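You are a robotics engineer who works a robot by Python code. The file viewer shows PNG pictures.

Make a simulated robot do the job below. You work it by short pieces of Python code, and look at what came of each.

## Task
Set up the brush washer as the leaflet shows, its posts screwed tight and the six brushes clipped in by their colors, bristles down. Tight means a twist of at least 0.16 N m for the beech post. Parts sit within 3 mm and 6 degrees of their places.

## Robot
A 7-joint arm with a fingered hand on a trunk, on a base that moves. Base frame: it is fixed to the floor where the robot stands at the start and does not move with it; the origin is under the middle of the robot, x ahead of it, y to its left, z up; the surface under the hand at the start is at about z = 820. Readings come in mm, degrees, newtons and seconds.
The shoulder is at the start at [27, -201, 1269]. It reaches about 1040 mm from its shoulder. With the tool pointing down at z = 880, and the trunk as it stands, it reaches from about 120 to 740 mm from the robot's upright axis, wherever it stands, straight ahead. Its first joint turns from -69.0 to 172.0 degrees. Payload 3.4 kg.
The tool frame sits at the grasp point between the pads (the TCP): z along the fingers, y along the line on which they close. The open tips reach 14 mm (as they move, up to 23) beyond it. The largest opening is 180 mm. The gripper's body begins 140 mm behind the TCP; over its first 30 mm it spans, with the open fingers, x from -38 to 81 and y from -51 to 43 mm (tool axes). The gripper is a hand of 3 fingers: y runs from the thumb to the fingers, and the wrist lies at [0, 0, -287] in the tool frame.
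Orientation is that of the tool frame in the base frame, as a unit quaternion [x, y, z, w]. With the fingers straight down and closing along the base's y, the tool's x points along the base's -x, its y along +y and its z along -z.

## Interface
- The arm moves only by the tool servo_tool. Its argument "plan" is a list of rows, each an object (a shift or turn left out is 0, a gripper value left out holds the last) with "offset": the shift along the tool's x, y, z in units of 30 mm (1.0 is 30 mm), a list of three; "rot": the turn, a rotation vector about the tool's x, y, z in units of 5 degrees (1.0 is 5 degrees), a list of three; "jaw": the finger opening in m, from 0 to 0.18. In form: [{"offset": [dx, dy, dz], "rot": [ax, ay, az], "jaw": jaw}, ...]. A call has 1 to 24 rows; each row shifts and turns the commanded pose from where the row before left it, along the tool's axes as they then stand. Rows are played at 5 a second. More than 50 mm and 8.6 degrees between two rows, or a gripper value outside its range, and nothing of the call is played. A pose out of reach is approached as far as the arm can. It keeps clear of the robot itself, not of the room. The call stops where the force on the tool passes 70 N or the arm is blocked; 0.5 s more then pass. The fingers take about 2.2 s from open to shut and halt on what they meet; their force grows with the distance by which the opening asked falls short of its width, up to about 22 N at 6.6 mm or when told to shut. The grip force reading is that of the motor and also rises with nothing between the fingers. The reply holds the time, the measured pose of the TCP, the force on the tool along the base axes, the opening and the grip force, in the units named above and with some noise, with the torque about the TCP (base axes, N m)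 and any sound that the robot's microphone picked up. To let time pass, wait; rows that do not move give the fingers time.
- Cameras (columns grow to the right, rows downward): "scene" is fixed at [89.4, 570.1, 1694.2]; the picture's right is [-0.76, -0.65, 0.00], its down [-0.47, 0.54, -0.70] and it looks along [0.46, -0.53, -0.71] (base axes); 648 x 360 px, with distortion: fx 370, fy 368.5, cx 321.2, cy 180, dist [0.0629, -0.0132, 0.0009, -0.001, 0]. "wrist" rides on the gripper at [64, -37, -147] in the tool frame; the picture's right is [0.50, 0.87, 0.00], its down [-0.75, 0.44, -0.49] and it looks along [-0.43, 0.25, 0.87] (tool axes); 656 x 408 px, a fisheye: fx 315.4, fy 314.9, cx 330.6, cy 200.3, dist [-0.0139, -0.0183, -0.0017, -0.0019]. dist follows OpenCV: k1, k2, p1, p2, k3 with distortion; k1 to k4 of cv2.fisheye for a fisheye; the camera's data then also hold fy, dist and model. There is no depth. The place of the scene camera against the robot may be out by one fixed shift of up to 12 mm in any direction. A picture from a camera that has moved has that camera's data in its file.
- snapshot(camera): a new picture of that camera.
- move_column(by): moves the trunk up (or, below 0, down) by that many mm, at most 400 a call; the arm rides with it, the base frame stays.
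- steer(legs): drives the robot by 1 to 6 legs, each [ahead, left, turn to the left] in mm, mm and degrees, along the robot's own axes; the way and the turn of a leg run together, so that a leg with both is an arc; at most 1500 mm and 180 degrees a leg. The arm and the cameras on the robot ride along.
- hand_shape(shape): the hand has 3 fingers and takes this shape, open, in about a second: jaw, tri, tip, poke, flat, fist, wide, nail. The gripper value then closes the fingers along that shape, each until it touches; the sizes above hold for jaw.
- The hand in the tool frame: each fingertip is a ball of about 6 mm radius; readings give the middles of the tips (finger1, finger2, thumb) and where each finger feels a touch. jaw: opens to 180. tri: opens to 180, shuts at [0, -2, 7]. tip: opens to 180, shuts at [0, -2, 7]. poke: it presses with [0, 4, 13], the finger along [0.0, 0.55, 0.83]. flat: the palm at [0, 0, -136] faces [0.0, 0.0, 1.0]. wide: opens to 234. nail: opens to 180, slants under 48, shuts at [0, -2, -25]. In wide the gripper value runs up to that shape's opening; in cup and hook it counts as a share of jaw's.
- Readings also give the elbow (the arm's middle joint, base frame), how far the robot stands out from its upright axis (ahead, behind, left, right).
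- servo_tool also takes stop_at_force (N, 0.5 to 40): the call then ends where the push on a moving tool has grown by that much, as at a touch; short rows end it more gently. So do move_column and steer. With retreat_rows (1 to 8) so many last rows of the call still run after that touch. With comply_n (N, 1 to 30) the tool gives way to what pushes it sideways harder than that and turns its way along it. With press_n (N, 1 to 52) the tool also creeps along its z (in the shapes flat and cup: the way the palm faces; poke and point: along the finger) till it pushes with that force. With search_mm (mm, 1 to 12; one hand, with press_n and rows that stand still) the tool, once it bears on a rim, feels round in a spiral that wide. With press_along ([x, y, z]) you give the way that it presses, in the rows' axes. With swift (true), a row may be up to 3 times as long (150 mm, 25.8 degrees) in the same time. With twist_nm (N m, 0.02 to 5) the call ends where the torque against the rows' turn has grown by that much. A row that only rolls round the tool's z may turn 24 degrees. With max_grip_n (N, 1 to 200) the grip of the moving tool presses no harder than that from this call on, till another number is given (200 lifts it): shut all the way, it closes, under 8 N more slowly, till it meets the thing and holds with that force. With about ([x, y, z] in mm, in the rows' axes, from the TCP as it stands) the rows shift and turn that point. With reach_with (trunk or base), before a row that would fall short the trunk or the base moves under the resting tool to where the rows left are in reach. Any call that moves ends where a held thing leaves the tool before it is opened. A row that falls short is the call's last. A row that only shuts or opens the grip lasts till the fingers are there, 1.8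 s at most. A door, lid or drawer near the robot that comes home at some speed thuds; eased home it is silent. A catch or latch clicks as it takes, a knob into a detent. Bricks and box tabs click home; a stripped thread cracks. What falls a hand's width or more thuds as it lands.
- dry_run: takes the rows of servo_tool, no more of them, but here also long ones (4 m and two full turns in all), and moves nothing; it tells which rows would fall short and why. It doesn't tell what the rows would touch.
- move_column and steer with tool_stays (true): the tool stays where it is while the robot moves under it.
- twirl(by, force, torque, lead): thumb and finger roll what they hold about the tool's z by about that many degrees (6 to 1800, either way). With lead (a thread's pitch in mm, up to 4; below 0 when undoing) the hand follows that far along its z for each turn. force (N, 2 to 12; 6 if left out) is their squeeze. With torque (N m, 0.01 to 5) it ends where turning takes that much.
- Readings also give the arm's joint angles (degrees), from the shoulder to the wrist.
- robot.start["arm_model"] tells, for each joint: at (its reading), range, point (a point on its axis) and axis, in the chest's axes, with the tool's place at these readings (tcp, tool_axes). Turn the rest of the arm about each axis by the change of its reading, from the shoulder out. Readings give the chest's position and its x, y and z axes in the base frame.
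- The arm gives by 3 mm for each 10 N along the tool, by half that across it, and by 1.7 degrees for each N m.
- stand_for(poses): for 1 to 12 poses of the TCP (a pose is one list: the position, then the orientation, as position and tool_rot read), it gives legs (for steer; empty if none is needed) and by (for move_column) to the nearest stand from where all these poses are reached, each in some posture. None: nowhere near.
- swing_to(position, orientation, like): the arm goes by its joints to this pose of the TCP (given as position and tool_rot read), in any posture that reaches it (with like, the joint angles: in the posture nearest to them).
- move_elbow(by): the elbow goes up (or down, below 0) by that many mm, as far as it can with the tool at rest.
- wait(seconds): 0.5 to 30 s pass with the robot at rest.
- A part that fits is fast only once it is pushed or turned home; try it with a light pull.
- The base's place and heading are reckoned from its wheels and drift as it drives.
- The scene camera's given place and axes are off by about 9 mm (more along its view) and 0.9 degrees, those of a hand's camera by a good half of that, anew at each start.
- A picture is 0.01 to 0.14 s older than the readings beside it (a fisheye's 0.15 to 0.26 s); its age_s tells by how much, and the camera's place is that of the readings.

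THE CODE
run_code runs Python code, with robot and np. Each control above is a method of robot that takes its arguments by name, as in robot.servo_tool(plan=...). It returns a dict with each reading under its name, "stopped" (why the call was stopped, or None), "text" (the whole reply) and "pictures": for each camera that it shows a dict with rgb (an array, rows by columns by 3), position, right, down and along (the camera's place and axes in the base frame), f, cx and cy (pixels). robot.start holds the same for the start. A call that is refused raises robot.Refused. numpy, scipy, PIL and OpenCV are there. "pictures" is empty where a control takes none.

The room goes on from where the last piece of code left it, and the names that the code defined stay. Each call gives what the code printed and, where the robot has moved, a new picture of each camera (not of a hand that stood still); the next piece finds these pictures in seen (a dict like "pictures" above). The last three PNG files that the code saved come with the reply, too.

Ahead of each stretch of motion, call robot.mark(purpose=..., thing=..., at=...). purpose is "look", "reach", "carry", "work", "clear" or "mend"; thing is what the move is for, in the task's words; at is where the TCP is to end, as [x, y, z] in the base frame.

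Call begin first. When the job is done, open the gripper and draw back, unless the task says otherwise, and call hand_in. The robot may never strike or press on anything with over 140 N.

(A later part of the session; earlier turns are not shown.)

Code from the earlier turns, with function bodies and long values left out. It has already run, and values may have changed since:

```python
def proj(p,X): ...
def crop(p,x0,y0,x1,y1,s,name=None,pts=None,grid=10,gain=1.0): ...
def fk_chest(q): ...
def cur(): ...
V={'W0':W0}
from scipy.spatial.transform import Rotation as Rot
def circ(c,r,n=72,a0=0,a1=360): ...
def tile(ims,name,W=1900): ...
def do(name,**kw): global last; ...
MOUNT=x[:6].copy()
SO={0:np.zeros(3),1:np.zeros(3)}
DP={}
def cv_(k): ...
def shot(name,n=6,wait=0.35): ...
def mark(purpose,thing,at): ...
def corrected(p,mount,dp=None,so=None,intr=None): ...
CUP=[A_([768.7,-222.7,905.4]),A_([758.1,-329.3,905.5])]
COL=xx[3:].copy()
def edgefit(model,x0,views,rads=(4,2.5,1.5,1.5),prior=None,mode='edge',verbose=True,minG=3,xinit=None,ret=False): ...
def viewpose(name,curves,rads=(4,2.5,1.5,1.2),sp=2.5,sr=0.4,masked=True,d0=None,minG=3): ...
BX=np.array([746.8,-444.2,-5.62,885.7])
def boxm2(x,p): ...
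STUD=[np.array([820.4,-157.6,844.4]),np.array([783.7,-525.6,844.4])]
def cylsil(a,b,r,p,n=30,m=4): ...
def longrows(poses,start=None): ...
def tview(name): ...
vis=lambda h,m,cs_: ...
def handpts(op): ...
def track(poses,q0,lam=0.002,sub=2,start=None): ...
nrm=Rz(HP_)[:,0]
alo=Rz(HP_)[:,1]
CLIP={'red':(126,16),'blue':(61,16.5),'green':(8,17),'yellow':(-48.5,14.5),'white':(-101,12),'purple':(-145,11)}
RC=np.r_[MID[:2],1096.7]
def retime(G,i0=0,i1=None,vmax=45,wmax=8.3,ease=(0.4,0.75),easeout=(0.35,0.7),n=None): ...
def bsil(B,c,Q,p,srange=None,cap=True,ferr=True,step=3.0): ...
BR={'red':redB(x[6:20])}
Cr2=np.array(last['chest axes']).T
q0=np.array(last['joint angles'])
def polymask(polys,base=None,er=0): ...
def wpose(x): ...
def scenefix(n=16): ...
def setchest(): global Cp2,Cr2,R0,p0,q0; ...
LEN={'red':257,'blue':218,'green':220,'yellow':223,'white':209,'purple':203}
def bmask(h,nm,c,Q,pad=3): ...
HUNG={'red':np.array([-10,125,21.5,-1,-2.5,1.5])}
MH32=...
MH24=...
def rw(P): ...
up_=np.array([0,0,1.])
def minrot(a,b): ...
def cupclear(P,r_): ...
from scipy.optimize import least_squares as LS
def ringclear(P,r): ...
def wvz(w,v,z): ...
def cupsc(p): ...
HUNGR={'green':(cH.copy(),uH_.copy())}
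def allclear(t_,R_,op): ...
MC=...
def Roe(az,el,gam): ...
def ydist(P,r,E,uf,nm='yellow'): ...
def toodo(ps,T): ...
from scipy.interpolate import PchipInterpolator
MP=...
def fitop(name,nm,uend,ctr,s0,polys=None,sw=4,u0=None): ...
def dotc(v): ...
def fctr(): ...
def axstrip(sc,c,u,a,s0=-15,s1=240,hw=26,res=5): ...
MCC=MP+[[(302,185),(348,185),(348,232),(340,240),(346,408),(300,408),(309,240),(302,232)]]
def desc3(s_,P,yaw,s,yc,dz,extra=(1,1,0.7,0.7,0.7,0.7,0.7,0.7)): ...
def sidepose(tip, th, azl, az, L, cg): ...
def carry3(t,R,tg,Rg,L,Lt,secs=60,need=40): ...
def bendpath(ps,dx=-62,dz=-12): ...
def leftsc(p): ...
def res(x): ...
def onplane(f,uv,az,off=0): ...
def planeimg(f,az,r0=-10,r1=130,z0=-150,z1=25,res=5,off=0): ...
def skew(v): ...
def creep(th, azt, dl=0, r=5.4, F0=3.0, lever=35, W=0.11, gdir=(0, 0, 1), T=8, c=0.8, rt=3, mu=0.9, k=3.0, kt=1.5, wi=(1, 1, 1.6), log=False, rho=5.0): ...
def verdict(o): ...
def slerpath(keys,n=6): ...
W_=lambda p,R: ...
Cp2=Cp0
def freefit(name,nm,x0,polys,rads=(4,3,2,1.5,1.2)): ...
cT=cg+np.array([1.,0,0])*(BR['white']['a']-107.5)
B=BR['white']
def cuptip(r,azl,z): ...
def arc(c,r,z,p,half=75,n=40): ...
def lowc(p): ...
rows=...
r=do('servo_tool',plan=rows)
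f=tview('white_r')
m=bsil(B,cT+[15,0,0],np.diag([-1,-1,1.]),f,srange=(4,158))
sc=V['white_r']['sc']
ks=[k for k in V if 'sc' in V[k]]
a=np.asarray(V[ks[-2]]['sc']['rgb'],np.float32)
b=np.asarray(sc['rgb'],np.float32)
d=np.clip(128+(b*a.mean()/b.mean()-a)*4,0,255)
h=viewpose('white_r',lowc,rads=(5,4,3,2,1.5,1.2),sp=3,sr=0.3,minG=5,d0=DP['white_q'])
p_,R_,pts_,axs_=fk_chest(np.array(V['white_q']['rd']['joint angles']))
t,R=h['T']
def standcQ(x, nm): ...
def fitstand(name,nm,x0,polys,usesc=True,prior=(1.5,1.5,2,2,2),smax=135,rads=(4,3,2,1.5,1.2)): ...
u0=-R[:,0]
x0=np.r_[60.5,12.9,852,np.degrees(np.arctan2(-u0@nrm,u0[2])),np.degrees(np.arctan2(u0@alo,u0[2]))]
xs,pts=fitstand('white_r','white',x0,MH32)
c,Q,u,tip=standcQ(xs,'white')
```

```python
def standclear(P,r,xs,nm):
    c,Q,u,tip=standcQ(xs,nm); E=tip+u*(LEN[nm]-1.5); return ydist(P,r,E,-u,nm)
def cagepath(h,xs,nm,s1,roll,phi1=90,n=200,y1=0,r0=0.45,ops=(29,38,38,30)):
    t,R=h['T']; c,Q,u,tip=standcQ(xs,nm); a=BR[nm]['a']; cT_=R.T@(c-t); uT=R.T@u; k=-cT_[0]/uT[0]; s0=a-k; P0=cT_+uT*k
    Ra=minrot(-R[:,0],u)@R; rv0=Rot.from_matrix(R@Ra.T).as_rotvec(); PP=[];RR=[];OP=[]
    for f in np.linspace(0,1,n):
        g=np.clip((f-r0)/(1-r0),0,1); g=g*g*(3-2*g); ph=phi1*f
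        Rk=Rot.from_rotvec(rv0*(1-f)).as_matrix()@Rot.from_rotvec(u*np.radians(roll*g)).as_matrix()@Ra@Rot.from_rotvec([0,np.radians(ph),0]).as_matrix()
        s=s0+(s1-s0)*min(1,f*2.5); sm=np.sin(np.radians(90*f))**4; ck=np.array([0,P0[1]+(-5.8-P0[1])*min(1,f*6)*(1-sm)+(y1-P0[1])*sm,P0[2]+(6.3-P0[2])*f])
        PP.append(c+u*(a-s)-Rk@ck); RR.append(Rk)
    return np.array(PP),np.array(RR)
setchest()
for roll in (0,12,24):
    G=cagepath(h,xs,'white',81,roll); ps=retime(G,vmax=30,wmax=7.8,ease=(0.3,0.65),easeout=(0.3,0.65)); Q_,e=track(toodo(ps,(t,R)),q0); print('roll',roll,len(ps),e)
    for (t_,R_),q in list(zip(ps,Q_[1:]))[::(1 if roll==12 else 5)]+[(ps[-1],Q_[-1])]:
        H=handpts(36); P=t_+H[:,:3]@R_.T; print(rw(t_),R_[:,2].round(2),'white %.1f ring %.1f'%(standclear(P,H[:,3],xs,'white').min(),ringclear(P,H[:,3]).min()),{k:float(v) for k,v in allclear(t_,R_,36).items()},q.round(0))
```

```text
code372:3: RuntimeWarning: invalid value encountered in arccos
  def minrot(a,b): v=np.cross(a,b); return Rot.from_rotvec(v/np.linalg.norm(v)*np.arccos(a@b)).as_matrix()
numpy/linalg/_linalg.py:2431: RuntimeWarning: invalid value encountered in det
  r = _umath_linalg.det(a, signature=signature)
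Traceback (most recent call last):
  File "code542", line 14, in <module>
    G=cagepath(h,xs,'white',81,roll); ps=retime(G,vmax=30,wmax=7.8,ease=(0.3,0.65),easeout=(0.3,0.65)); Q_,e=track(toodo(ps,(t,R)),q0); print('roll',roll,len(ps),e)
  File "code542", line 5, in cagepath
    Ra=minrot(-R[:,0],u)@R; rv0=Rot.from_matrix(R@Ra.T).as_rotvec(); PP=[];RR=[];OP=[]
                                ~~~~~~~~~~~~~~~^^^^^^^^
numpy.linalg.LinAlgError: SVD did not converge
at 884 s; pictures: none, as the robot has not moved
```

```python
def minrot(a,b):
    v=np.cross(a,b); n=np.linalg.norm(v); return Rot.from_rotvec(v/max(n,1e-12)*np.arctan2(n,np.dot(a,b))).as_matrix()
for roll in (0,12,24):
    G=cagepath(h,xs,'white',81,roll); ps=retime(G,vmax=30,wmax=7.8,ease=(0.3,0.65),easeout=(0.3,0.65)); Q_,e=track(toodo(ps,(t,R)),q0); print('roll',roll,len(ps),e)
    for (t_,R_),q in list(zip(ps,Q_[1:]))[::(1 if roll==12 else 5)]+[(ps[-1],Q_[-1])]:
        H=handpts(36); P=t_+H[:,:3]@R_.T; print(rw(t_),R_[:,2].round(2),'white %.1f ring %.1f'%(standclear(P,H[:,3],xs,'white').min(),ringclear(P,H[:,3]).min()),{k:float(v) for k,v in allclear(t_,R_,36).items()},q.round(0))
```

```text
roll 0 14 0.0005216599752930446
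[ 90.4  20.6 966.1] [0.84 0.54 0.07] white 2.8 ring 7.7 {'blue': 50.3, 'rail': 107.0, 'green': 24.0, 'yellow': 31.4} [ 14.  36.   7.  57. -47.  63. -25.]
[ 92.6  22.1 981.5] [ 0.77  0.38 -0.51] white 7.8 ring 27.3 {'blue': 45.9, 'rail': 81.5, 'green': 23.3, 'yellow': 31.9} [ 14.  63. -11.  80. -71.  44.  23.]
[ 88.1  20.9 984.9] [ 0.39  0.06 -0.92] white 12.0 ring 42.4 {'blue': 33.4, 'rail': 43.4, 'green': 21.9, 'yellow': 24.2} [  56.   59.  -38.   75. -110.   82.   57.]
[ 86.5  21.3 985.5] [ 0.18 -0.08 -0.98] white 12.7 ring 47.1 {'blue': 30.5, 'rail': 29.5, 'green': 21.1, 'yellow': 20.4} [  67.   50.  -45.   67. -120.   96.   58.]
roll 12 14 0.0005284802962928638
[ 90.4  20.6 966.1] [0.84 0.54 0.07] white 2.8 ring 7.8 {'blue': 50.3, 'rail': 107.0, 'green': 24.0, 'yellow': 31.4} [ 14.  36.   7.  57. -47.  63. -24.]
[ 91.   21.  968.3] [ 0.85  0.53 -0.02] white 3.2 ring 10.6 {'blue': 49.9, 'rail': 104.7, 'green': 23.8, 'yellow': 31.4} [ 12.  39.   6.  62. -50.  58. -19.]
[ 91.9  21.6 971.8] [ 0.85  0.5  -0.15] white 4.4 ring 14.5 {'blue': 49.5, 'rail': 101.6, 'green': 23.6, 'yellow': 31.6} [  9.  44.   4.  69. -54.  52. -10.]
[ 92.3  21.8 975.3] [ 0.84  0.47 -0.28] white 5.6 ring 18.7 {'blue': 49.3, 'rail': 98.0, 'green': 23.4, 'yellow': 31.7} [  8.  50.   1.  74. -60.  48.   1.]
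[ 92.6  22.1 978.8] [ 0.81  0.43 -0.4 ] white 7.0 ring 23.3 {'blue': 48.2, 'rail': 89.6, 'green': 23.3, 'yellow': 32.0} [ 10.  57.  -4.  78. -65.  45.  12.]
[ 92.6  22.1 981.6] [ 0.77  0.38 -0.52] white 7.8 ring 27.6 {'blue': 45.7, 'rail': 80.8, 'green': 23.3, 'yellow': 31.9} [ 14.  64. -11.  80. -72.  44.  24.]
[ 91.9  21.9 982.4] [ 0.71  0.32 -0.63] white 8.5 ring 30.3 {'blue': 42.9, 'rail': 72.7, 'green': 22.9, 'yellow': 31.0} [ 23.  67. -19.  81. -80.  48.  35.]
[ 91.1  21.5 983.1] [ 0.63  0.27 -0.73] white 9.3 ring 33.1 {'blue': 41.0, 'rail': 63.3, 'green': 21.9, 'yellow': 29.7} [ 34.  67. -26.  80. -88.  57.  41.]
[ 90.1  21.  983.8] [ 0.54  0.22 -0.81] white 10.3 ring 36.0 {'blue': 39.6, 'rail': 53.6, 'green': 20.5, 'yellow': 26.1} [ 43.  65. -30.  78. -95.  66.  44.]
[ 89.   20.7 984.4] [ 0.45  0.16 -0.88] white 11.2 ring 39.0 {'blue': 38.7, 'rail': 44.5, 'green': 18.9, 'yellow': 22.7} [  51.   62.  -34.   75. -102.   75.   45.]
[ 88.   20.6 985. ] [ 0.36  0.09 -0.93] white 12.0 ring 42.1 {'blue': 38.3, 'rail': 35.7, 'green': 17.5, 'yellow': 20.3} [  57.   58.  -39.   72. -108.   83.   45.]
[ 87.1  20.8 985.3] [ 0.27  0.   -0.96] white 12.5 ring 45.3 {'blue': 38.2, 'rail': 29.3, 'green': 15.5, 'yellow': 22.2} [  63.   54.  -43.   70. -114.   90.   46.]
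[ 86.7  21.1 985.5] [ 0.21 -0.06 -0.98] white 12.7 ring 47.6 {'blue': 38.1, 'rail': 22.9, 'green': 14.1, 'yellow': 22.6} [  67.   52.  -45.   68. -118.   94.   46.]
[ 86.5  21.3 985.5] [ 0.18 -0.08 -0.98] white 12.7 ring 47.0 {'blue': 37.9, 'rail': 20.4, 'green': 13.7, 'yellow': 22.9} [  68.   51.  -46.   67. -120.   96.   46.]
[ 86.5  21.3 985.5] [ 0.18 -0.08 -0.98] white 12.7 ring 47.0 {'blue': 37.9, 'rail': 20.4, 'green': 13.7, 'yellow': 22.9} [  68.   51.  -46.   67. -120.   96.   46.]
roll 24 15 0.0005173027376498332
[ 90.4  20.6 966.1] [0.84 0.54 0.07] white 2.8 ring 7.7 {'blue': 50.3, 'rail': 107.0, 'green': 24.0, 'yellow': 31.4} [ 14.  36.   7.  57. -47.  63. -25.]
[ 92.6  22.1 981.4] [ 0.77  0.38 -0.5 ] white 7.7 ring 27.2 {'blue': 46.1, 'rail': 82.0, 'green': 23.3, 'yellow': 31.9} [ 13.  63. -10.  80. -70.  44.  22.]
[ 88.6  20.3 984.6] [ 0.4   0.18 -0.9 ] white 11.5 ring 39.5 {'blue': 42.6, 'rail': 35.5, 'green': 15.3, 'yellow': 19.3} [  54.   59.  -36.   71. -102.   80.   36.]
[ 86.5  21.3 985.5] [ 0.18 -0.08 -0.98] white 12.7 ring 47.2 {'blue': 38.0, 'rail': 14.7, 'green': 4.9, 'yellow': 27.0} [  68.   51.  -47.   66. -119.   95.   35.]
at 884 s; pictures: none, as the robot has not moved
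```

```python
G=cagepath(h,xs,'white',81,12); ps=retime(G,vmax=30,wmax=6.8,ease=(0.3,0.65),easeout=(0.25,0.55,0.85)); rows=longrows(ps,(t,R)); print(len(rows))
rows[0]['jaw']=0.034; rows[1]['jaw']=0.038; rows[-4]['jaw']=0.034; rows[-3]['jaw']=0.030; rows[-2]['jaw']=0.026
print(robot.dry_run(plan=rows)['text'][:40])
mark('reach','white brush',toodo(ps,(t,R))[-1][0]); r=do('servo_tool',plan=rows); print(r['text'][-420:-200])
h=shot('white_s',12,wait=0.5); V['white_s']['sc']=scenefix(); sc=V['white_s']['sc']; sc['position']=np.array(V['green_a']['sc']['position']); DP['white_s']=DP['yellow_z'].copy(); h=cv_('white_s'); t,R=h['T']; print(rw(t),DP['white_s'])
c,Q,u,tip=standcQ(xs,'white')
tile([crop(h,150,0,520,330,3.6,grid=20,gain=1.3,pts=np.vstack([proj(h,c_) for c_ in cupsc(h)[:2]]+[proj(h,c_) for c_ in bsil(B,c,Q,h,srange=(4,158))])),axstrip(sc,c,-u,107.6,res=4)],'a.png')
```

```text
16
every row is in reach
fingertips at the 
t 887.5 stopped: None | pos [716.8, -305.5, 989.4] z [ 0.19  -0.079 -0.979] y [-0.685  0.704 -0.19 ] F [-0.1, -0.2, -0.3] T [-0.01, 0.0, 0.01] open 26.1 gf 0.0
   q [67.2, 51.4, -45.4, 68.9, -119.3, 96.3, 47.8] tips [[16.5, 10.2, 7.9], [-16.8, 9.7, 8.1], [-1.0, -20.0, 6.7]]
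    {"joints allow a turn about the tool's z of": [130.0, -220.0]}
20.0, 6.7]]
joint angles: [67.2, 51.4, -45.4, 68.9, -119.3, 96.3, 47.8]
elbow: [318.0, -335.2, 1187.9]
joints allow a turn about the tool's z of: [130.0, -220.0]
trunk travel left (down, up): [-379.0, 163.0]
robot x, y, 
scene shift [ 0.63 -1.56]
[ 88.3  19.8 986.5] [-1.68766549 -3.57103945 -1.5707069   0.37627102  0.27485936  0.12282994]
at 888 s; pictures: scene, wrist, a.png
```

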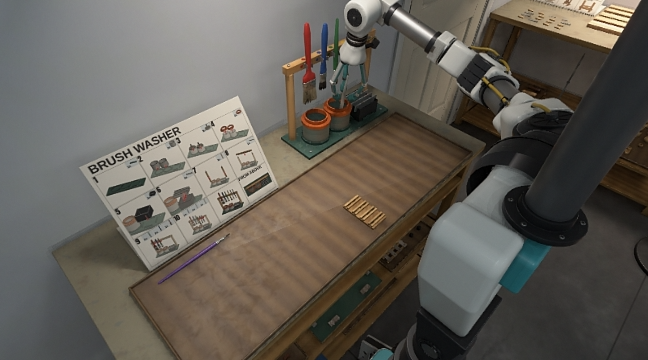

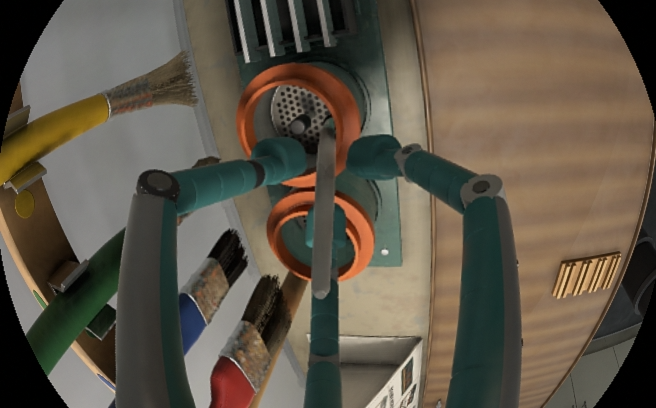

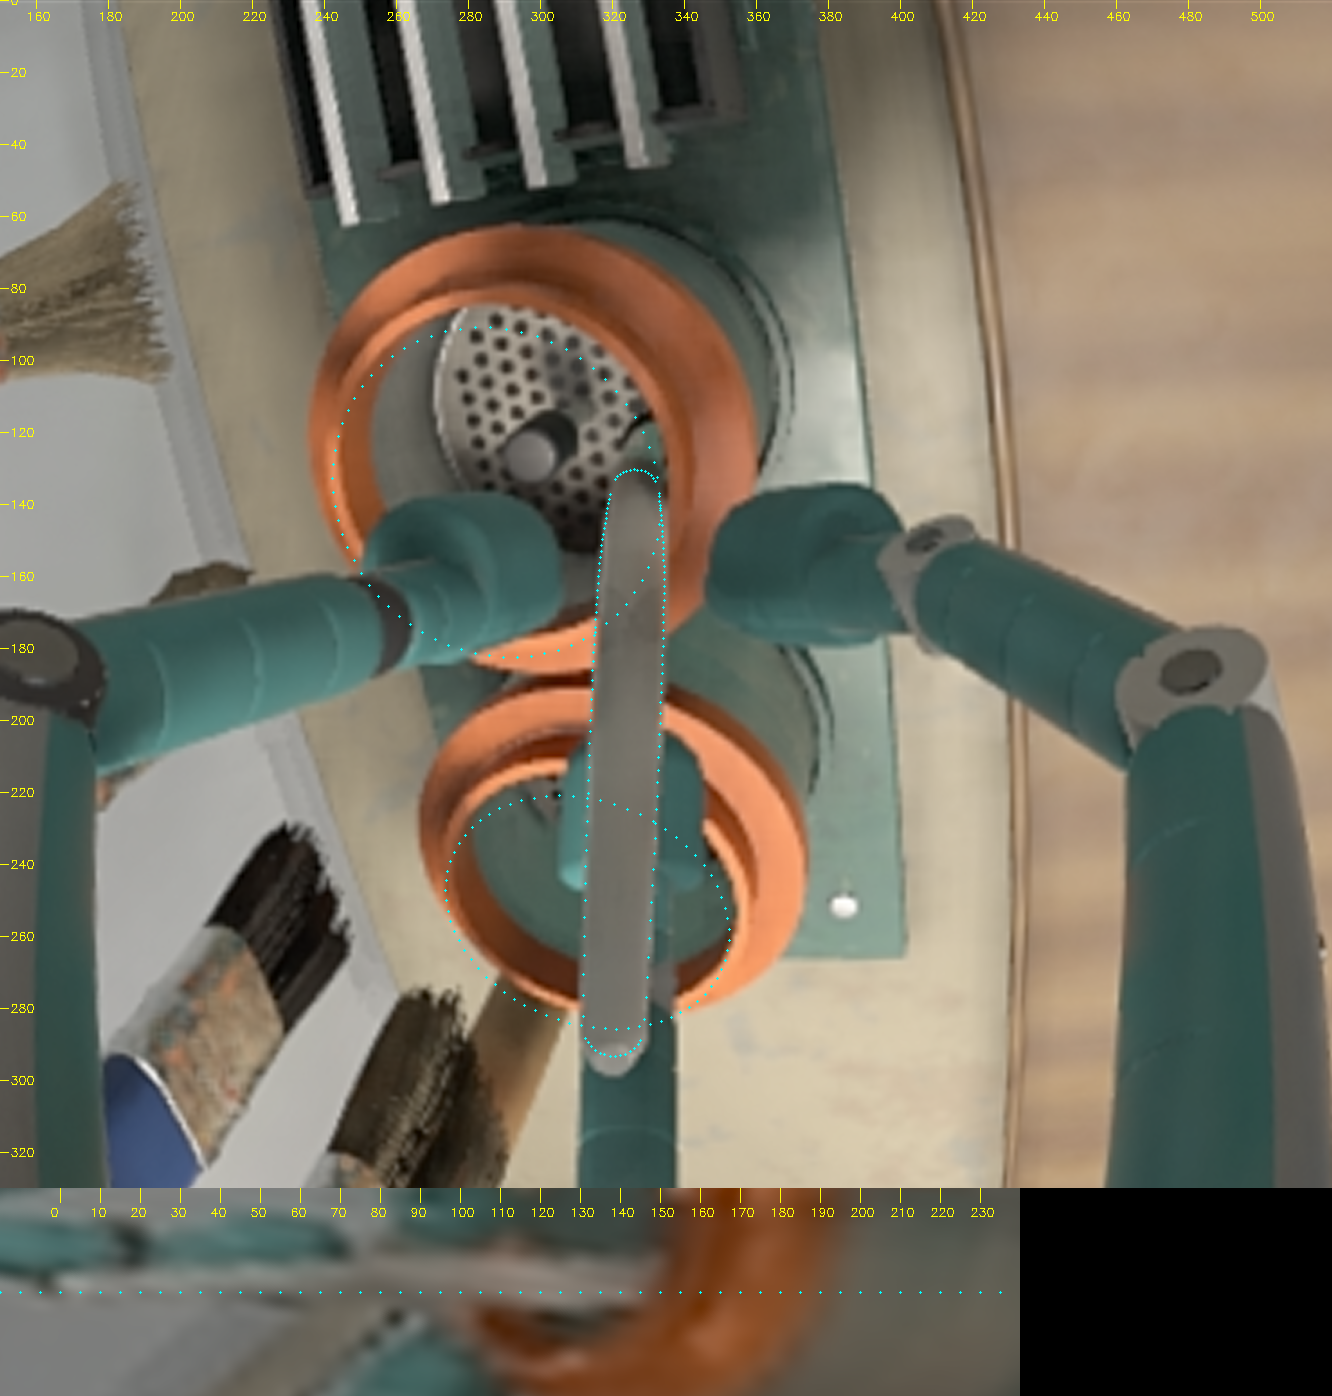

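```python
def topc(p):
    out=[circ((*CUP[i][:2],921.5),COL[1],70) for i in (0,1)]+[circ((*CUP[1][:2],897),6.5,16)]
    c=np.r_[STUD[0][:2],1084.7]; out+=cylsil(c-[0,0,190],c-[0,0,30],12.95,p,40,6)
    L=lambda w_,z_:np.array([RC-w_*nrm+v*alo+[0,0,z_] for v in np.arange(-195,196,3.)])
    return out+[L(12,-12),L(12,12)]+[q[0] if isinstance(q,tuple) else q for q in boxm2(BX,p)[-8:]]
V['white_s']['mask']=polymask(MH24+bmask(h,'white',c,Q,pad=4))
p0_=corrected(V['white_s'],MOUNT,None,SO[3]); t0_=p0_['T'][0]
obs=[(np.r_[CUP[1][:2],897],(297.5,126)),(np.r_[CUP[1][:2],921.5],(291,129.5))]
def res(d):
    Rd=Rot.from_rotvec(np.radians(d[3:])).as_matrix(); return np.r_[np.concatenate([proj(p0_,((P-t0_-d[:3])@Rd+t0_)[None])[0]-uv for P,uv in obs]),d[:3]/4,d[3:]/0.4]
d0=LS(res,np.zeros(6)).x; print(d0.round(2))
h=viewpose('white_s',topc,rads=(5,4,3,2,1.5,1.2),sp=4,sr=0.6,minG=5,d0=d0); t,R=h['T']; print(rw(t))
x2,pts=fitstand('white_s','white',xs,MH24,prior=(2,2,2,3,3),smax=150,rads=(8,6,4,3,2,1.5,1.2)); c,Q,u,tip=standcQ(x2,'white'); print('in tool',(R.T@(c-t)).round(1),(R.T@u).round(3),cupclear(tip+np.outer(np.arange(0,104,2.),u),5.4))
tile([crop(h,0,0,520,400,3.2,grid=20,gain=1.3,pts=np.vstack([vis(h,V['white_s']['mask'],topc(h)),pts]))],'a.png')
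```

```text
[ 0.88  0.76  2.6  -0.13  0.13  0.01]
white_s pose corr [ 0.64  0.69 -1.1   0.02  0.02  0.32]
[ 86.4  24.3 986.9]
[ 59.8   10.45 850.04  11.21   2.73] n 97 med 0.19
in tool [ 5.6 -3.9 35.6] [ 0.011 -0.008 -1.   ] (np.float64(3.2), np.float64(11.9), np.float64(0.6))
at 888 s; pictures: a.png
```

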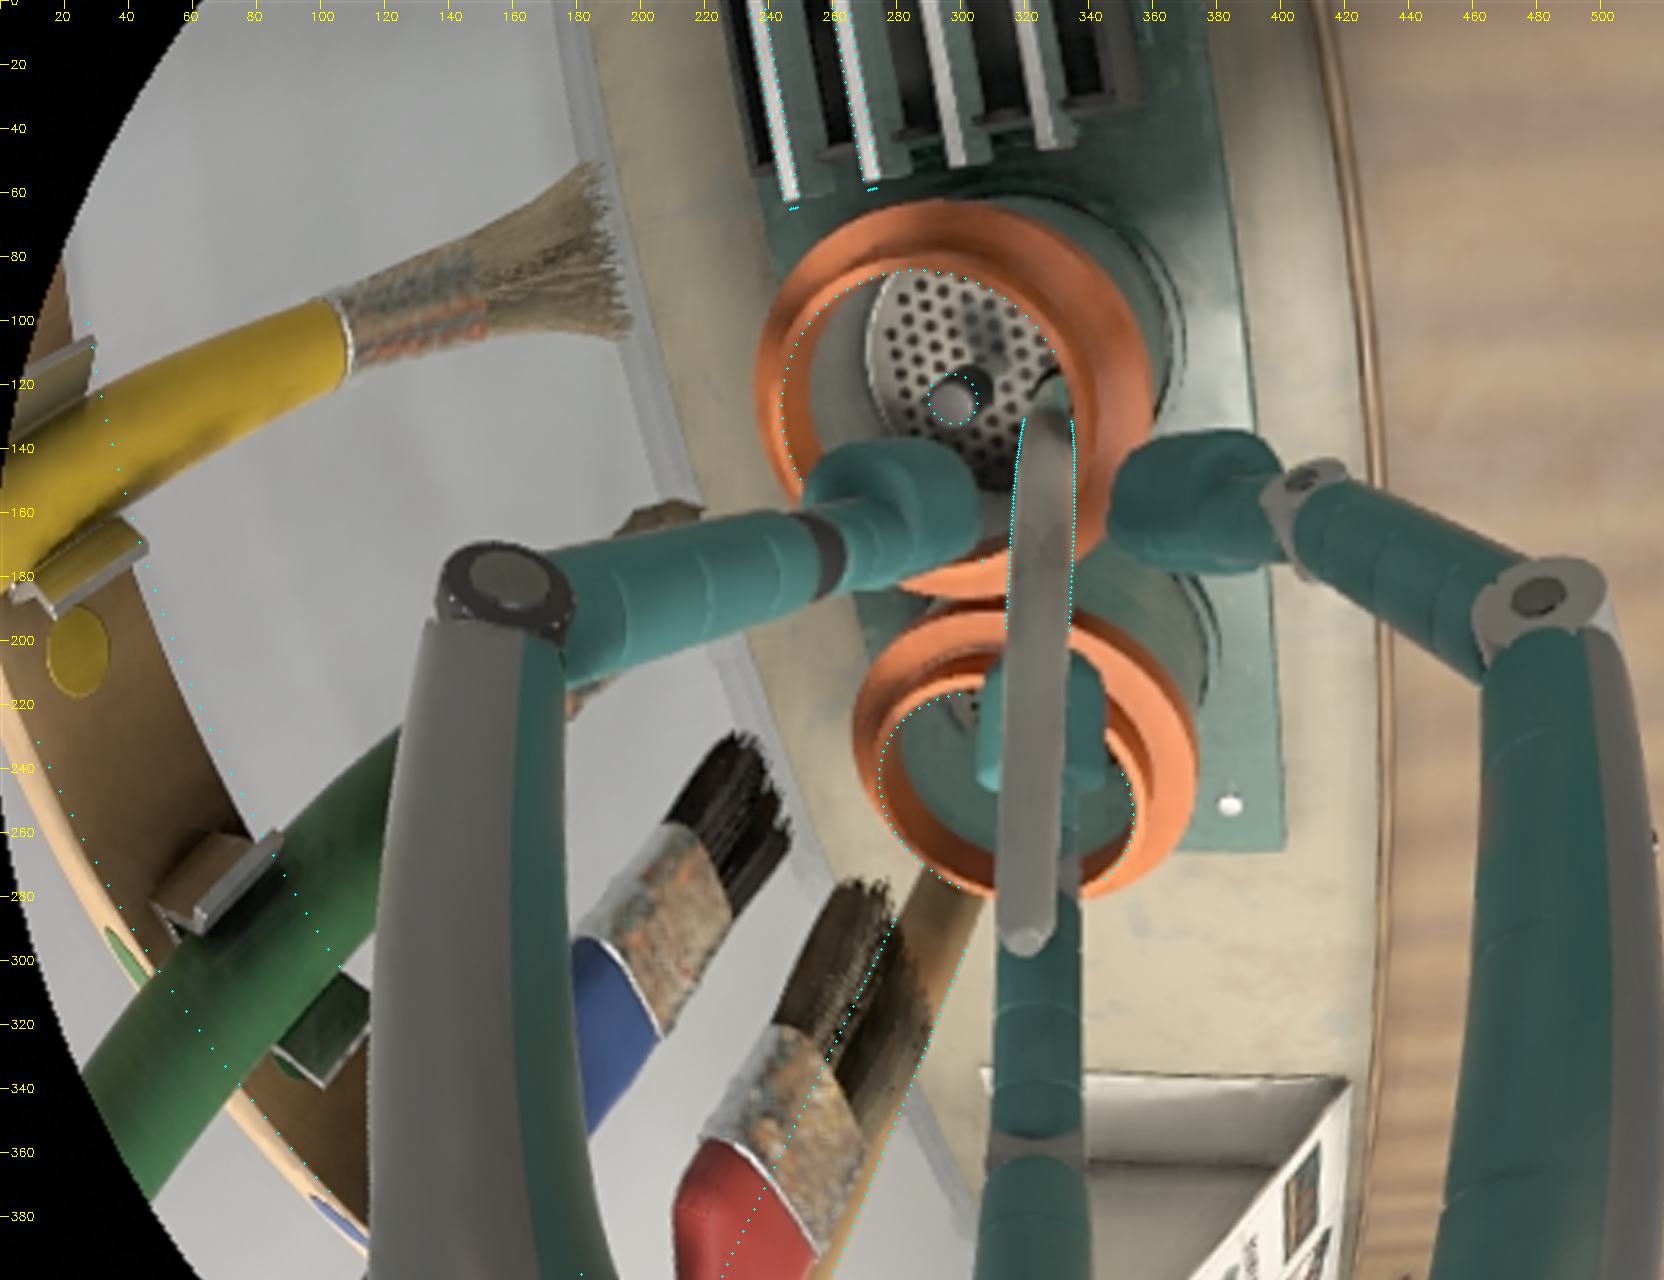

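```python
print(MP); x2,pts=fitstand('white_s','white',xs+[0,2,0,0,0],MP,prior=(2,2,1.5,3,3),smax=150,rads=(10,8,6,4,3,2,1.5,1.2)); c,Q,u,tip=standcQ(x2,'white'); cT_=R.T@(c-t); uT=R.T@u; k=(6.3-cT_[2])/uT[2]
print('in tool',cT_.round(1),uT.round(3),'at pinch',(cT_+uT*k).round(1),'s',107.6-k,cupclear(tip+np.outer(np.arange(0,104,2.),u),5.4)); fctr()
tile([crop(h,270,100,380,310,6,grid=20,gain=1.3,pts=np.vstack([pts,proj(h,np.array([tip,tip+u*15,tip+u*25,tip+u*50]))])),crop(h,270,90,380,170,10,grid=20,gain=1.6)],'a.png')
```

```text
[[(262, 160), (275, 143), (310, 143), (323, 160), (322, 182), (280, 200), (195, 222), (195, 408), (115, 408), (125, 260), (148, 175), (190, 172), (260, 165)], [(335, 160), (350, 140), (385, 136), (410, 147), (480, 176), (505, 230), (520, 408), (446, 408), (450, 215), (385, 186), (337, 184)]]
[ 61.19   9.82 855.73  10.62   5.43] n 124 med 0.33
in tool [ 2.1 -2.1 29.9] [-0.031  0.014 -0.999] at pinch [ 1.4 -1.8  6.3] s 84.00078430436838 (np.float64(4.5), np.float64(11.8), np.float64(0.5))
tip circle [ 0.  -0.4 19.6]
at 888 s; pictures: a.png
```

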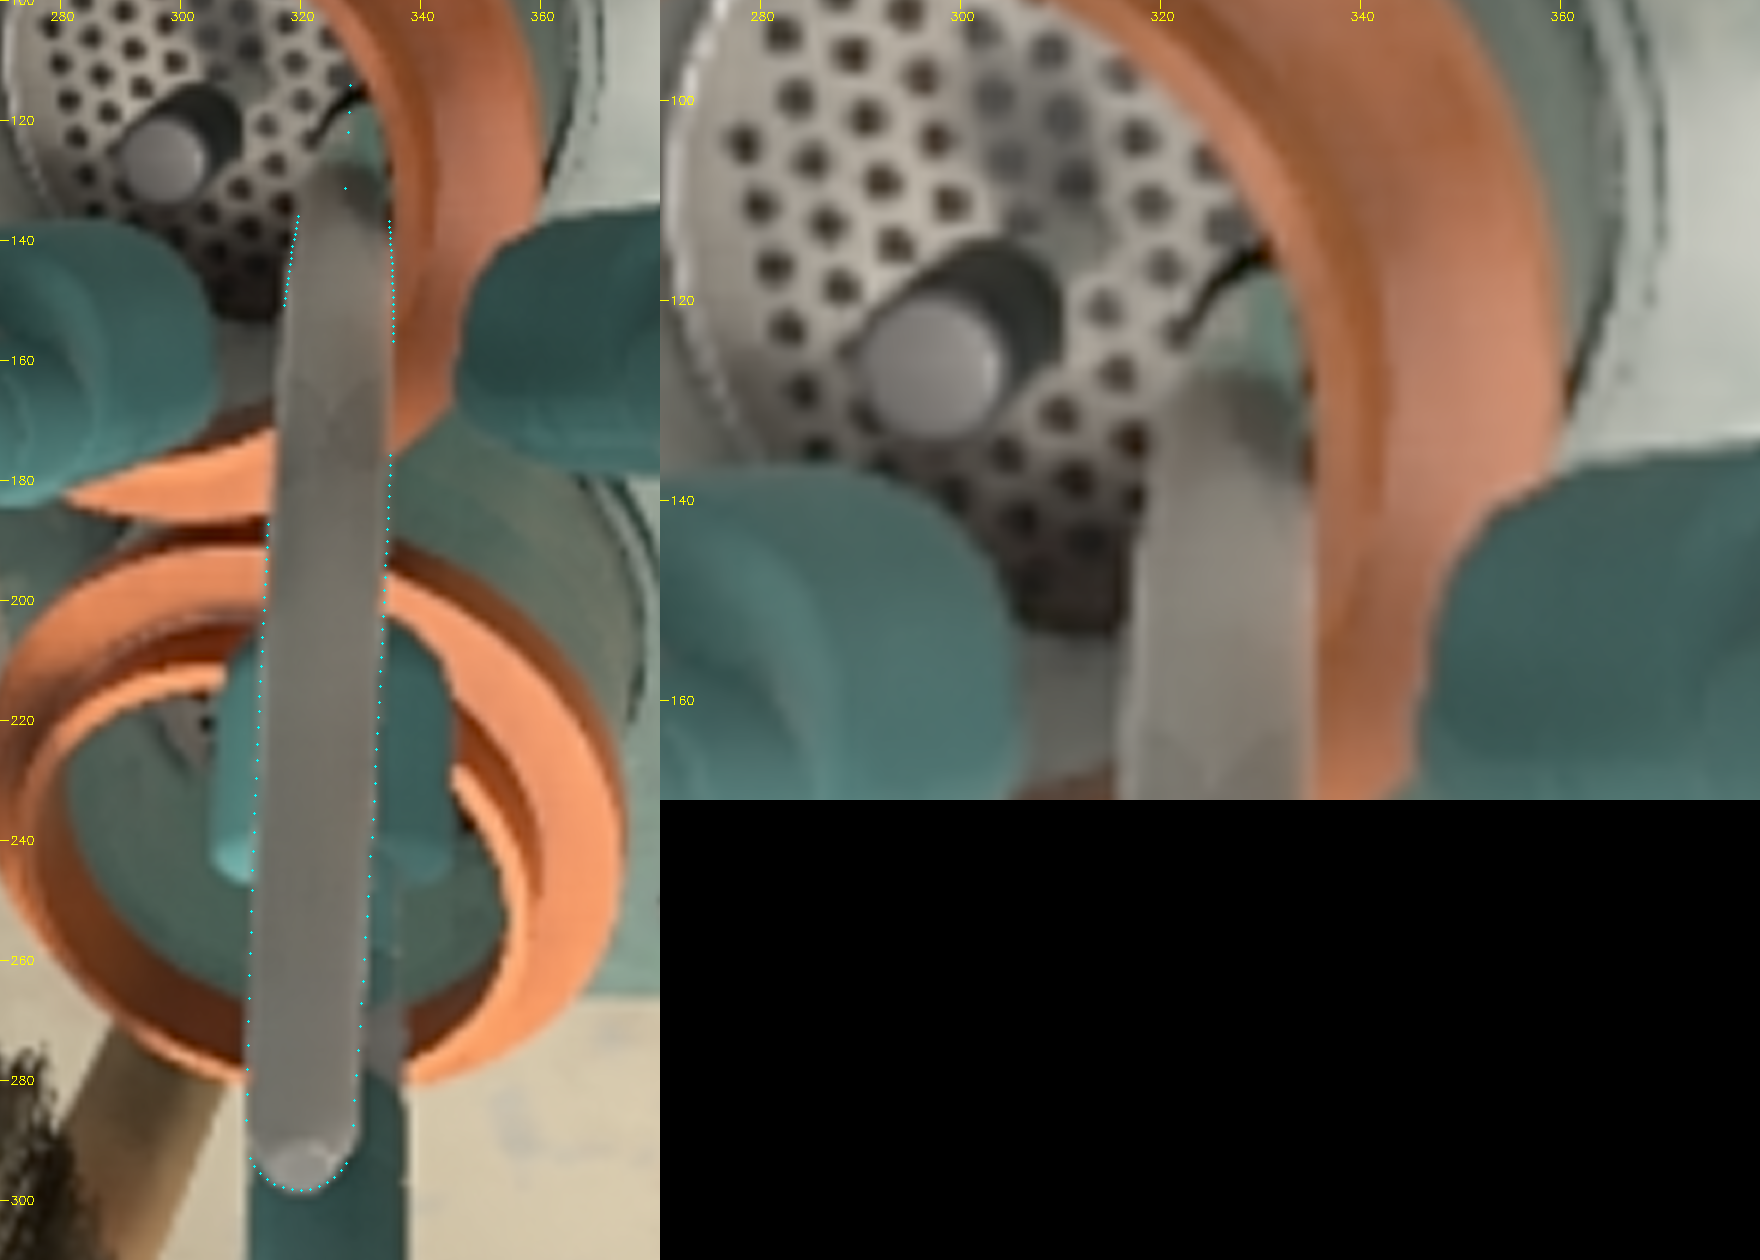

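```python
mark('reach','white brush',cur()[0]+cur()[1]@[1.1,-1.1,0])
r=do('servo_tool',plan=[{'offset':[0.7/30,-0.7/30,-0.3/30],'jaw':0.021},{'offset':[0.4/30,-0.4/30,-0.2/30],'jaw':0.017},{'jaw':0.0045},{}],max_grip_n=6.5)
h=shot('white_t',12,wait=0.3); DP['white_t']=DP['white_s'].copy(); h=cv_('white_t')
tile([crop(h,230,60,400,320,4.5,grid=20,gain=1.3)],'a.png')
```

```text
t 889.4 stopped: None | pos [717.2, -306.0, 989.7] z [ 0.192 -0.08  -0.978] y [-0.684  0.703 -0.192] F [-0.3, 1.2, 0.0] T [0.03, 0.0, 0.06] open 10.2 gf 6.7
   q [67.3, 51.3, -45.5, 68.8, -119.5, 96.4, 47.7] tips [[8.1, 4.8, 5.6], [-8.4, 3.9, 7.4], [0.2, -9.0, 6.7]]
    {'mean force': [-0.05, -0.28, -0.26], 'touch': [[3.7, 2.4, 6.6], [-5.0, 3.1, 6.7], [-0.5, -5.4, 6.0]], "joints allow a turn about the tool's z of": [130.0, -220.0]}
at 889 s; pictures: scene, wrist, a.png
```

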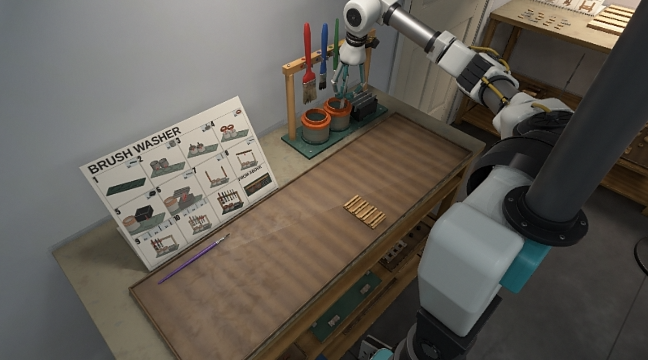

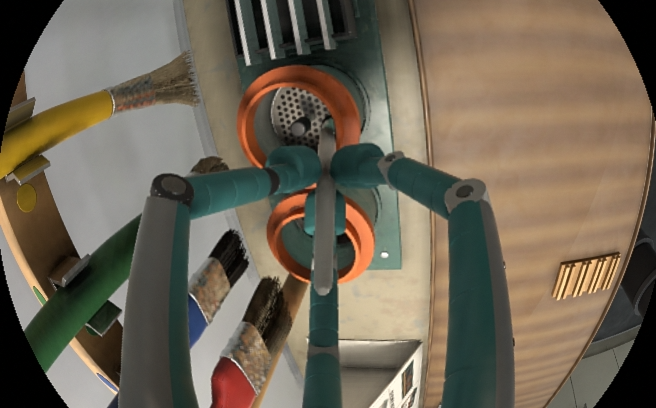

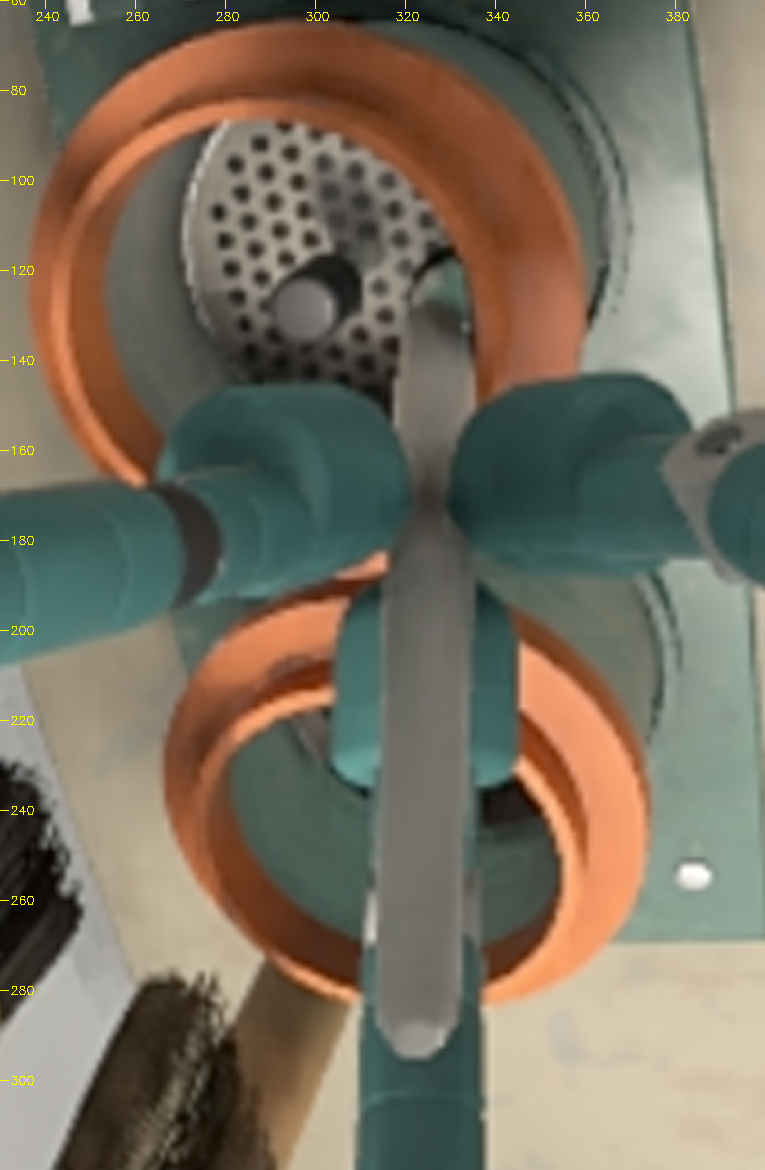

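```python
c_,u_,x_,f,pts=fitop('white_t','white',(322,290.5),fctr(),83,sw=3)
x3,pts=fitstand('white_t','white',x2,MP,prior=(2,2,1.5,3,3),smax=150); c,Q,u,tip=standcQ(x3,'white'); t,R=h['T']; cT_=R.T@(c-t); uT=R.T@u; k=(6.3-cT_[2])/uT[2]; print('at pinch',(cT_+uT*k).round(1),'s',107.6-k,uT.round(3))
setchest(); print(CLIP)
for tilt,lev in ((0,23),(0,26),(10,23),(10,25),(12,25)):
    for gam in (-78,):
        Rc_=Roe(-5.65,-90+tilt,gam); pin=wvz(23,CLIP['white'][0],RC[2]+lev); t_=pin-Rc_@[0,0,6.3]; W=t_-Rc_[:,2]*287
        print(tilt,lev,{k:float(v) for k,v in allclear(t_,Rc_,10).items()},'reach',[np.linalg.norm(W-np.array([95-0.08*d,-35-d,1273])).round(0) for d in (122,170,230)])
print(SO,V['yellow_A']['rd']['joint angles'],V['yellow_C']['rd']['joint angles'],V['yellow_C']['rd']['position'])
```

```text
tip circle [0.1 0.2 9.2]
[-0.03  0.01 85.29 -0.31 -0.55] n 85 med 0.33
pinch s 85.3 lever 22.3 fan dir in tool [-0.033  0.013  0.999] off axis 2.1 clip point [-1.1 -0.3 28.2]
[ 60.23   8.65 856.96  11.2    4.97] n 113 med 0.31
at pinch [ 3.  -2.5  6.3] s 84.79347423333265 [-0.018  0.015 -1.   ]
{'red': (125.0, 16), 'blue': (60.5, 16), 'green': (8.4, 17.5), 'yellow': (-48.0, 14.6), 'white': (-100.5, 12), 'purple': (-145.9, 11)}
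0 23 {'blue': 101.9, 'rail': -1.2, 'green': 61.1, 'yellow': 19.6} reach [np.float64(753.0), np.float64(740.0), np.float64(728.0)]
0 26 {'blue': 102.3, 'rail': 1.8, 'green': 61.2, 'yellow': 19.7} reach [np.float64(754.0), np.float64(741.0), np.float64(728.0)]
10 23 {'blue': 104.8, 'rail': 1.7, 'green': 66.8, 'yellow': 20.3} reach [np.float64(705.0), np.float64(691.0), np.float64(678.0)]
10 25 {'blue': 105.0, 'rail': 3.7, 'green': 66.9, 'yellow': 20.4} reach [np.float64(705.0), np.float64(691.0), np.float64(678.0)]
12 25 {'blue': 105.6, 'rail': 3.3, 'green': 68.0, 'yellow': 20.5} reach [np.float64(695.0), np.float64(681.0), np.float64(668.0)]
{0: array([0., 0., 0.]), 1: array([-1.48867443, -2.47746859,  0.02500075]), 2: array([-1.86521804, -6.14075678, -0.3381711 ]), 3: array([ 0.6059537 , -2.36793105, -0.12931964])} [90.8, 40.8, -42.9, 34.0, -129.3, 103.5, -41.1] [92.1, 39.2, -43.3, 30.3, -130.3, 102.1, -42.5] [771.5, -380.5, 1128.2]
at 889 s; pictures: none, as the robot has not moved
```

```python
setchest(); ax_=np.array([np.cos(np.radians(15)),np.sin(np.radians(15)),0]); pv=np.array([0,0,6.3]); ps=[]
for a in (0,0.3,0.7,1.0):
    Rk=R@Rot.from_rotvec(ax_*np.radians(10*a)).as_matrix(); ps.append((t+R@pv+u*3.0*a-Rk@pv,Rk))
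print([{k:float(v) for k,v in allclear(t_,R_,18).items()} for t_,R_ in ps[-1:]])
rows=longrows(ps,(t,R)); rows[0]['jaw']=0.018; rows+=[{'jaw':0.0045},{}]
mark('mend','white brush',toodo(ps,(t,R))[-1][0]); r=do('servo_tool',plan=rows,max_grip_n=6.5)
h=shot('white_u',12,wait=0.3); DP['white_u']=DP['white_s'].copy(); h=cv_('white_u')
tile([crop(h,230,60,400,320,4.5,grid=20,gain=1.3)],'a.png')
```

```text
[{'blue': 38.8, 'rail': 24.8, 'green': 20.7, 'yellow': 40.4}]
t 892.2 stopped: None | pos [718.0, -305.5, 991.2] z [ 0.264 -0.228 -0.937] y [-0.647  0.678 -0.348] F [0.0, -0.7, -0.1] T [0.02, -0.01, 0.01] open 10.2 gf 6.5
   q [66.1, 53.4, -47.9, 79.2, -126.2, 94.7, 55.6] tips [[8.1, 4.0, 6.1], [-9.8, 5.5, 6.5], [0.4, -7.9, 5.2]]
    {'mean force': [0.37, 0.41, -0.46], 'touch': [[4.1, 2.4, 5.7], [-5.4, 3.1, 7.5], [-1.6, -3.9, 6.3]], "joints allow a turn about the tool's z of": [140.0, -230.0]}
at 892 s; pictures: scene, wrist, a.png
```

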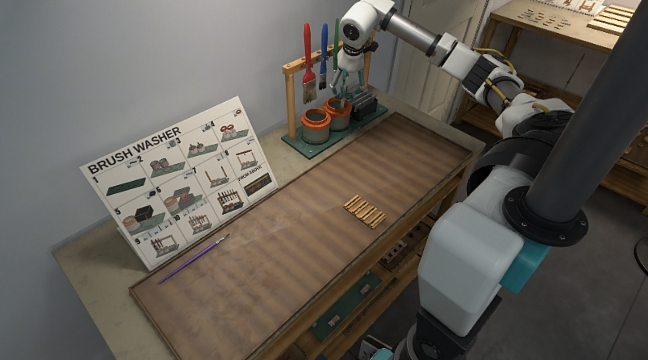

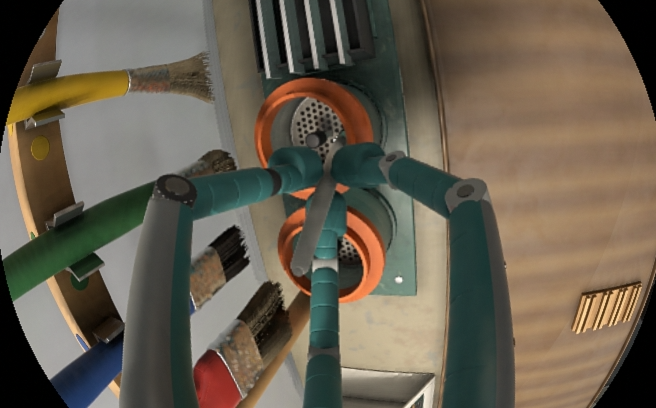

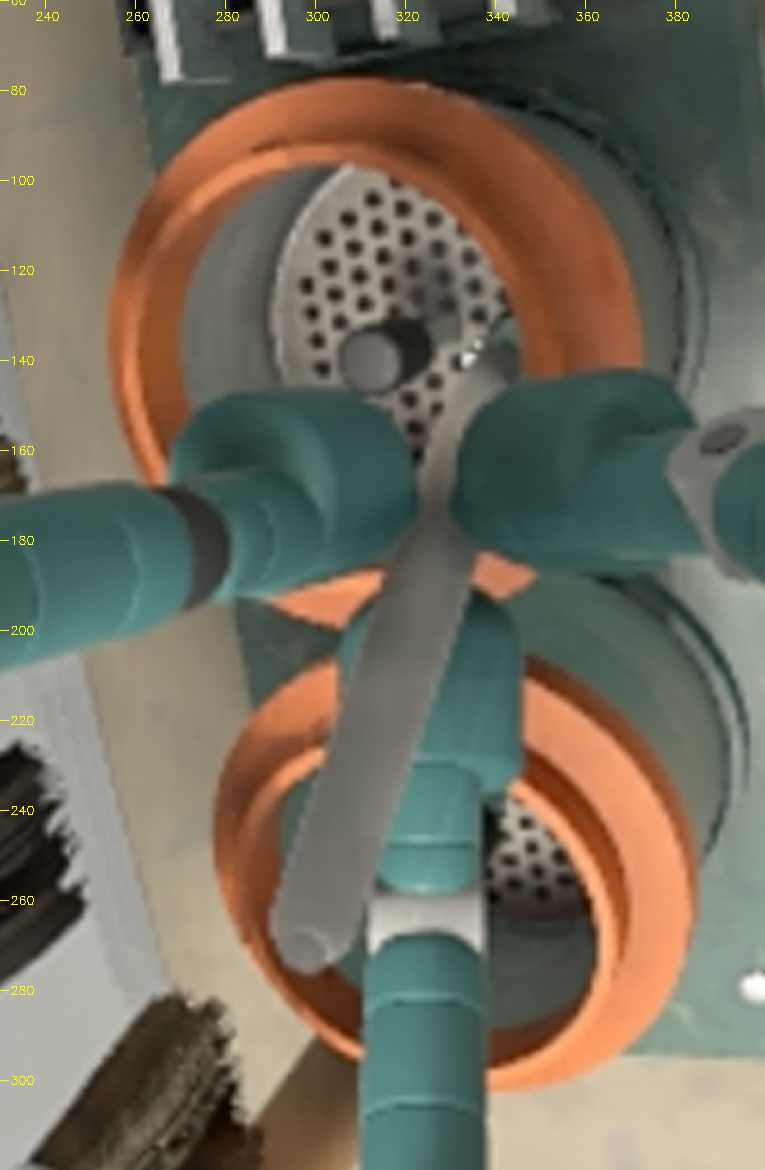

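```python
c_,u_,x_,f,pts=fitop('white_u','white',(298.5,270),fctr(),82,sw=1.5)
t,R=h['T']; V['white_u']['mask']=polymask(MC+bmask(h,'white',t+R@c_,np.stack([-R@u_,np.cross(R@u_,alo),np.cross(-R@u_,np.cross(R@u_,alo))],1),pad=4))
h=viewpose('white_u',topc,rads=(5,4,3,2,1.5,1.2),sp=4,sr=0.6,minG=5,d0=DP['white_s']); t,R=h['T']; uW=R@u_; cW=t+R@c_; print(rw(cW),rw(cW+uW*104.4),np.degrees([uW@nrm,-uW@alo]).round(1))
def liftpath(h,c_,u_,nm,keys,yaw,f0=0.42,vmax=34,wmax=7):
    t,R=h['T']; K=np.array([rw(t+R@c_)]+keys,float); sK=np.r_[0,np.cumsum(np.linalg.norm(np.diff(K,axis=0),axis=1))]; KS=PchipInterpolator(sK,K)(np.linspace(0,sK[-1],200)); uW=R@u_
    rv=Rot.from_matrix(minrot(uW,-up_)).as_rotvec(); f=np.linspace(0,1,200); sm=lambda x:np.clip(x,0,1)**2*(3-2*np.clip(x,0,1)); g=sm((f-f0)/(1-f0)); gy=np.clip((f-0.08)/0.92,0,1)
    RR=np.array([Rot.from_rotvec(rv*a).as_matrix()@Rot.from_rotvec(-uW*np.radians(yaw*b)).as_matrix()@R for a,b in zip(g,gy)]); PP=np.array([wvz(*k)-R_@c_ for k,R_ in zip(KS,RR)])
    ps=retime((PP,RR),vmax=vmax,wmax=wmax,ease=(0.2,0.5,0.8),easeout=(0.3,0.6,0.85)); Q_,e=track(toodo(ps,(t,R)),q0); print(len(ps),e,Q_[-1].round(0))
    for p,R_ in ps: S=p+(c_+np.outer(np.arange(0,LEN[nm]-108,2.),u_))@R_.T; print(rw(p+R_@c_),'tip',rw(S[-1]),[float(v) for v in cupclear(S,5.4)],{k:float(v) for k,v in allclear(p,R_,11).items()})
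    return longrows(ps,(t,R)),ps
setchest(); k0=rw(cW)
rows,ps=liftpath(h,c_,u_,'white',[[k0[0]-1.5,k0[1]-1,k0[2]+30],[k0[0]+2,k0[1]-1,k0[2]+80],[100,10,1098]],52); Rl=ps[-1][1]; print(Rl[:,2].round(2),np.degrees(np.arctan2(Rl[1,1],Rl[0,1])))
tile([crop(h,0,0,520,400,2.6,grid=20,gain=1.3,pts=np.vstack([vis(h,V['white_u']['mask'],topc(h)),pts]))],'a.png')
```

```text
tip circle [-1.1  1.5  9.5]
[-0.06  0.15 82.78 -1.3   0.81] n 79 med 0.29
pinch s 82.8 lever 24.8 fan dir in tool [-0.06   0.145  0.988] off axis 9.0 clip point [-2.8  4.4 29.7]
white_u pose corr [ 1.66 -2.12 -2.25  0.15 -0.22  0.16]
[ 79.9  22.7 959.7] [ 57.   16.4 858.1] [12.6  3.5]
11 0.0013758226407719256 [  85.   50.  -50.   60. -116.  109.  -10.]
[ 79.3  22.4 966.4] tip [ 56.5  16.1 865.2] [2.3, 15.2, 3.2] {'blue': 38.7, 'rail': 22.2, 'green': 21.3, 'yellow': 41.7}
[ 78.7  21.9 977.4] tip [ 55.8  15.7 876.1] [1.5, 18.6, 6.4] {'blue': 38.9, 'rail': 16.0, 'green': 18.9, 'yellow': 41.0}
[ 78.4  21.7 991.4] tip [ 55.6  15.4 890.1] [1.1, 22.0, 9.8] {'blue': 40.3, 'rail': 12.6, 'green': 15.3, 'yellow': 43.0}
[  79.    21.7 1009. ] tip [ 56.2  15.4 907.7] [7.4, 93.6, 13.2] {'blue': 37.6, 'rail': 14.1, 'green': 12.9, 'yellow': 49.4}
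[  80.5   21.7 1026.4] tip [ 58.1  15.5 925.1] [24.0, 93.6, 15.4] {'blue': 33.7, 'rail': 17.1, 'green': 13.1, 'yellow': 54.0}
[  82.3   21.7 1042.6] tip [ 63.8  16.6 940.3] [40.2, 93.6, 18.6] {'blue': 27.6, 'rail': 18.4, 'green': 11.5, 'yellow': 56.8}
[  85.1   20.4 1057.2] tip [ 72.5  16.9 954. ] [55.9, 93.6, 27.8] {'blue': 23.4, 'rail': 18.9, 'green': 9.8, 'yellow': 58.0}
[  89.3   17.6 1071.4] tip [ 82.8  15.9 967.7] [72.3, 93.6, 40.8] {'blue': 21.4, 'rail': 21.7, 'green': 9.2, 'yellow': 58.4}
[  93.9   14.3 1084. ] tip [ 91.8  13.8 980. ] [87.1, 93.6, 53.1] {'blue': 22.2, 'rail': 28.6, 'green': 10.5, 'yellow': 59.1}
[  97.9   11.5 1093.3] tip [ 97.6  11.4 989.3] [97.8, 93.6, 62.4] {'blue': 25.0, 'rail': 35.3, 'green': 13.4, 'yellow': 60.3}
[ 100.   10. 1098.] tip [100.  10. 994.] [103.1, 93.6, 67.3] {'blue': 27.0, 'rail': 39.0, 'green': 15.7, 'yellow': 61.4}
[ 0.15 -0.04 -0.99] -173.05124640288074
at 892 s; pictures: a.png
```

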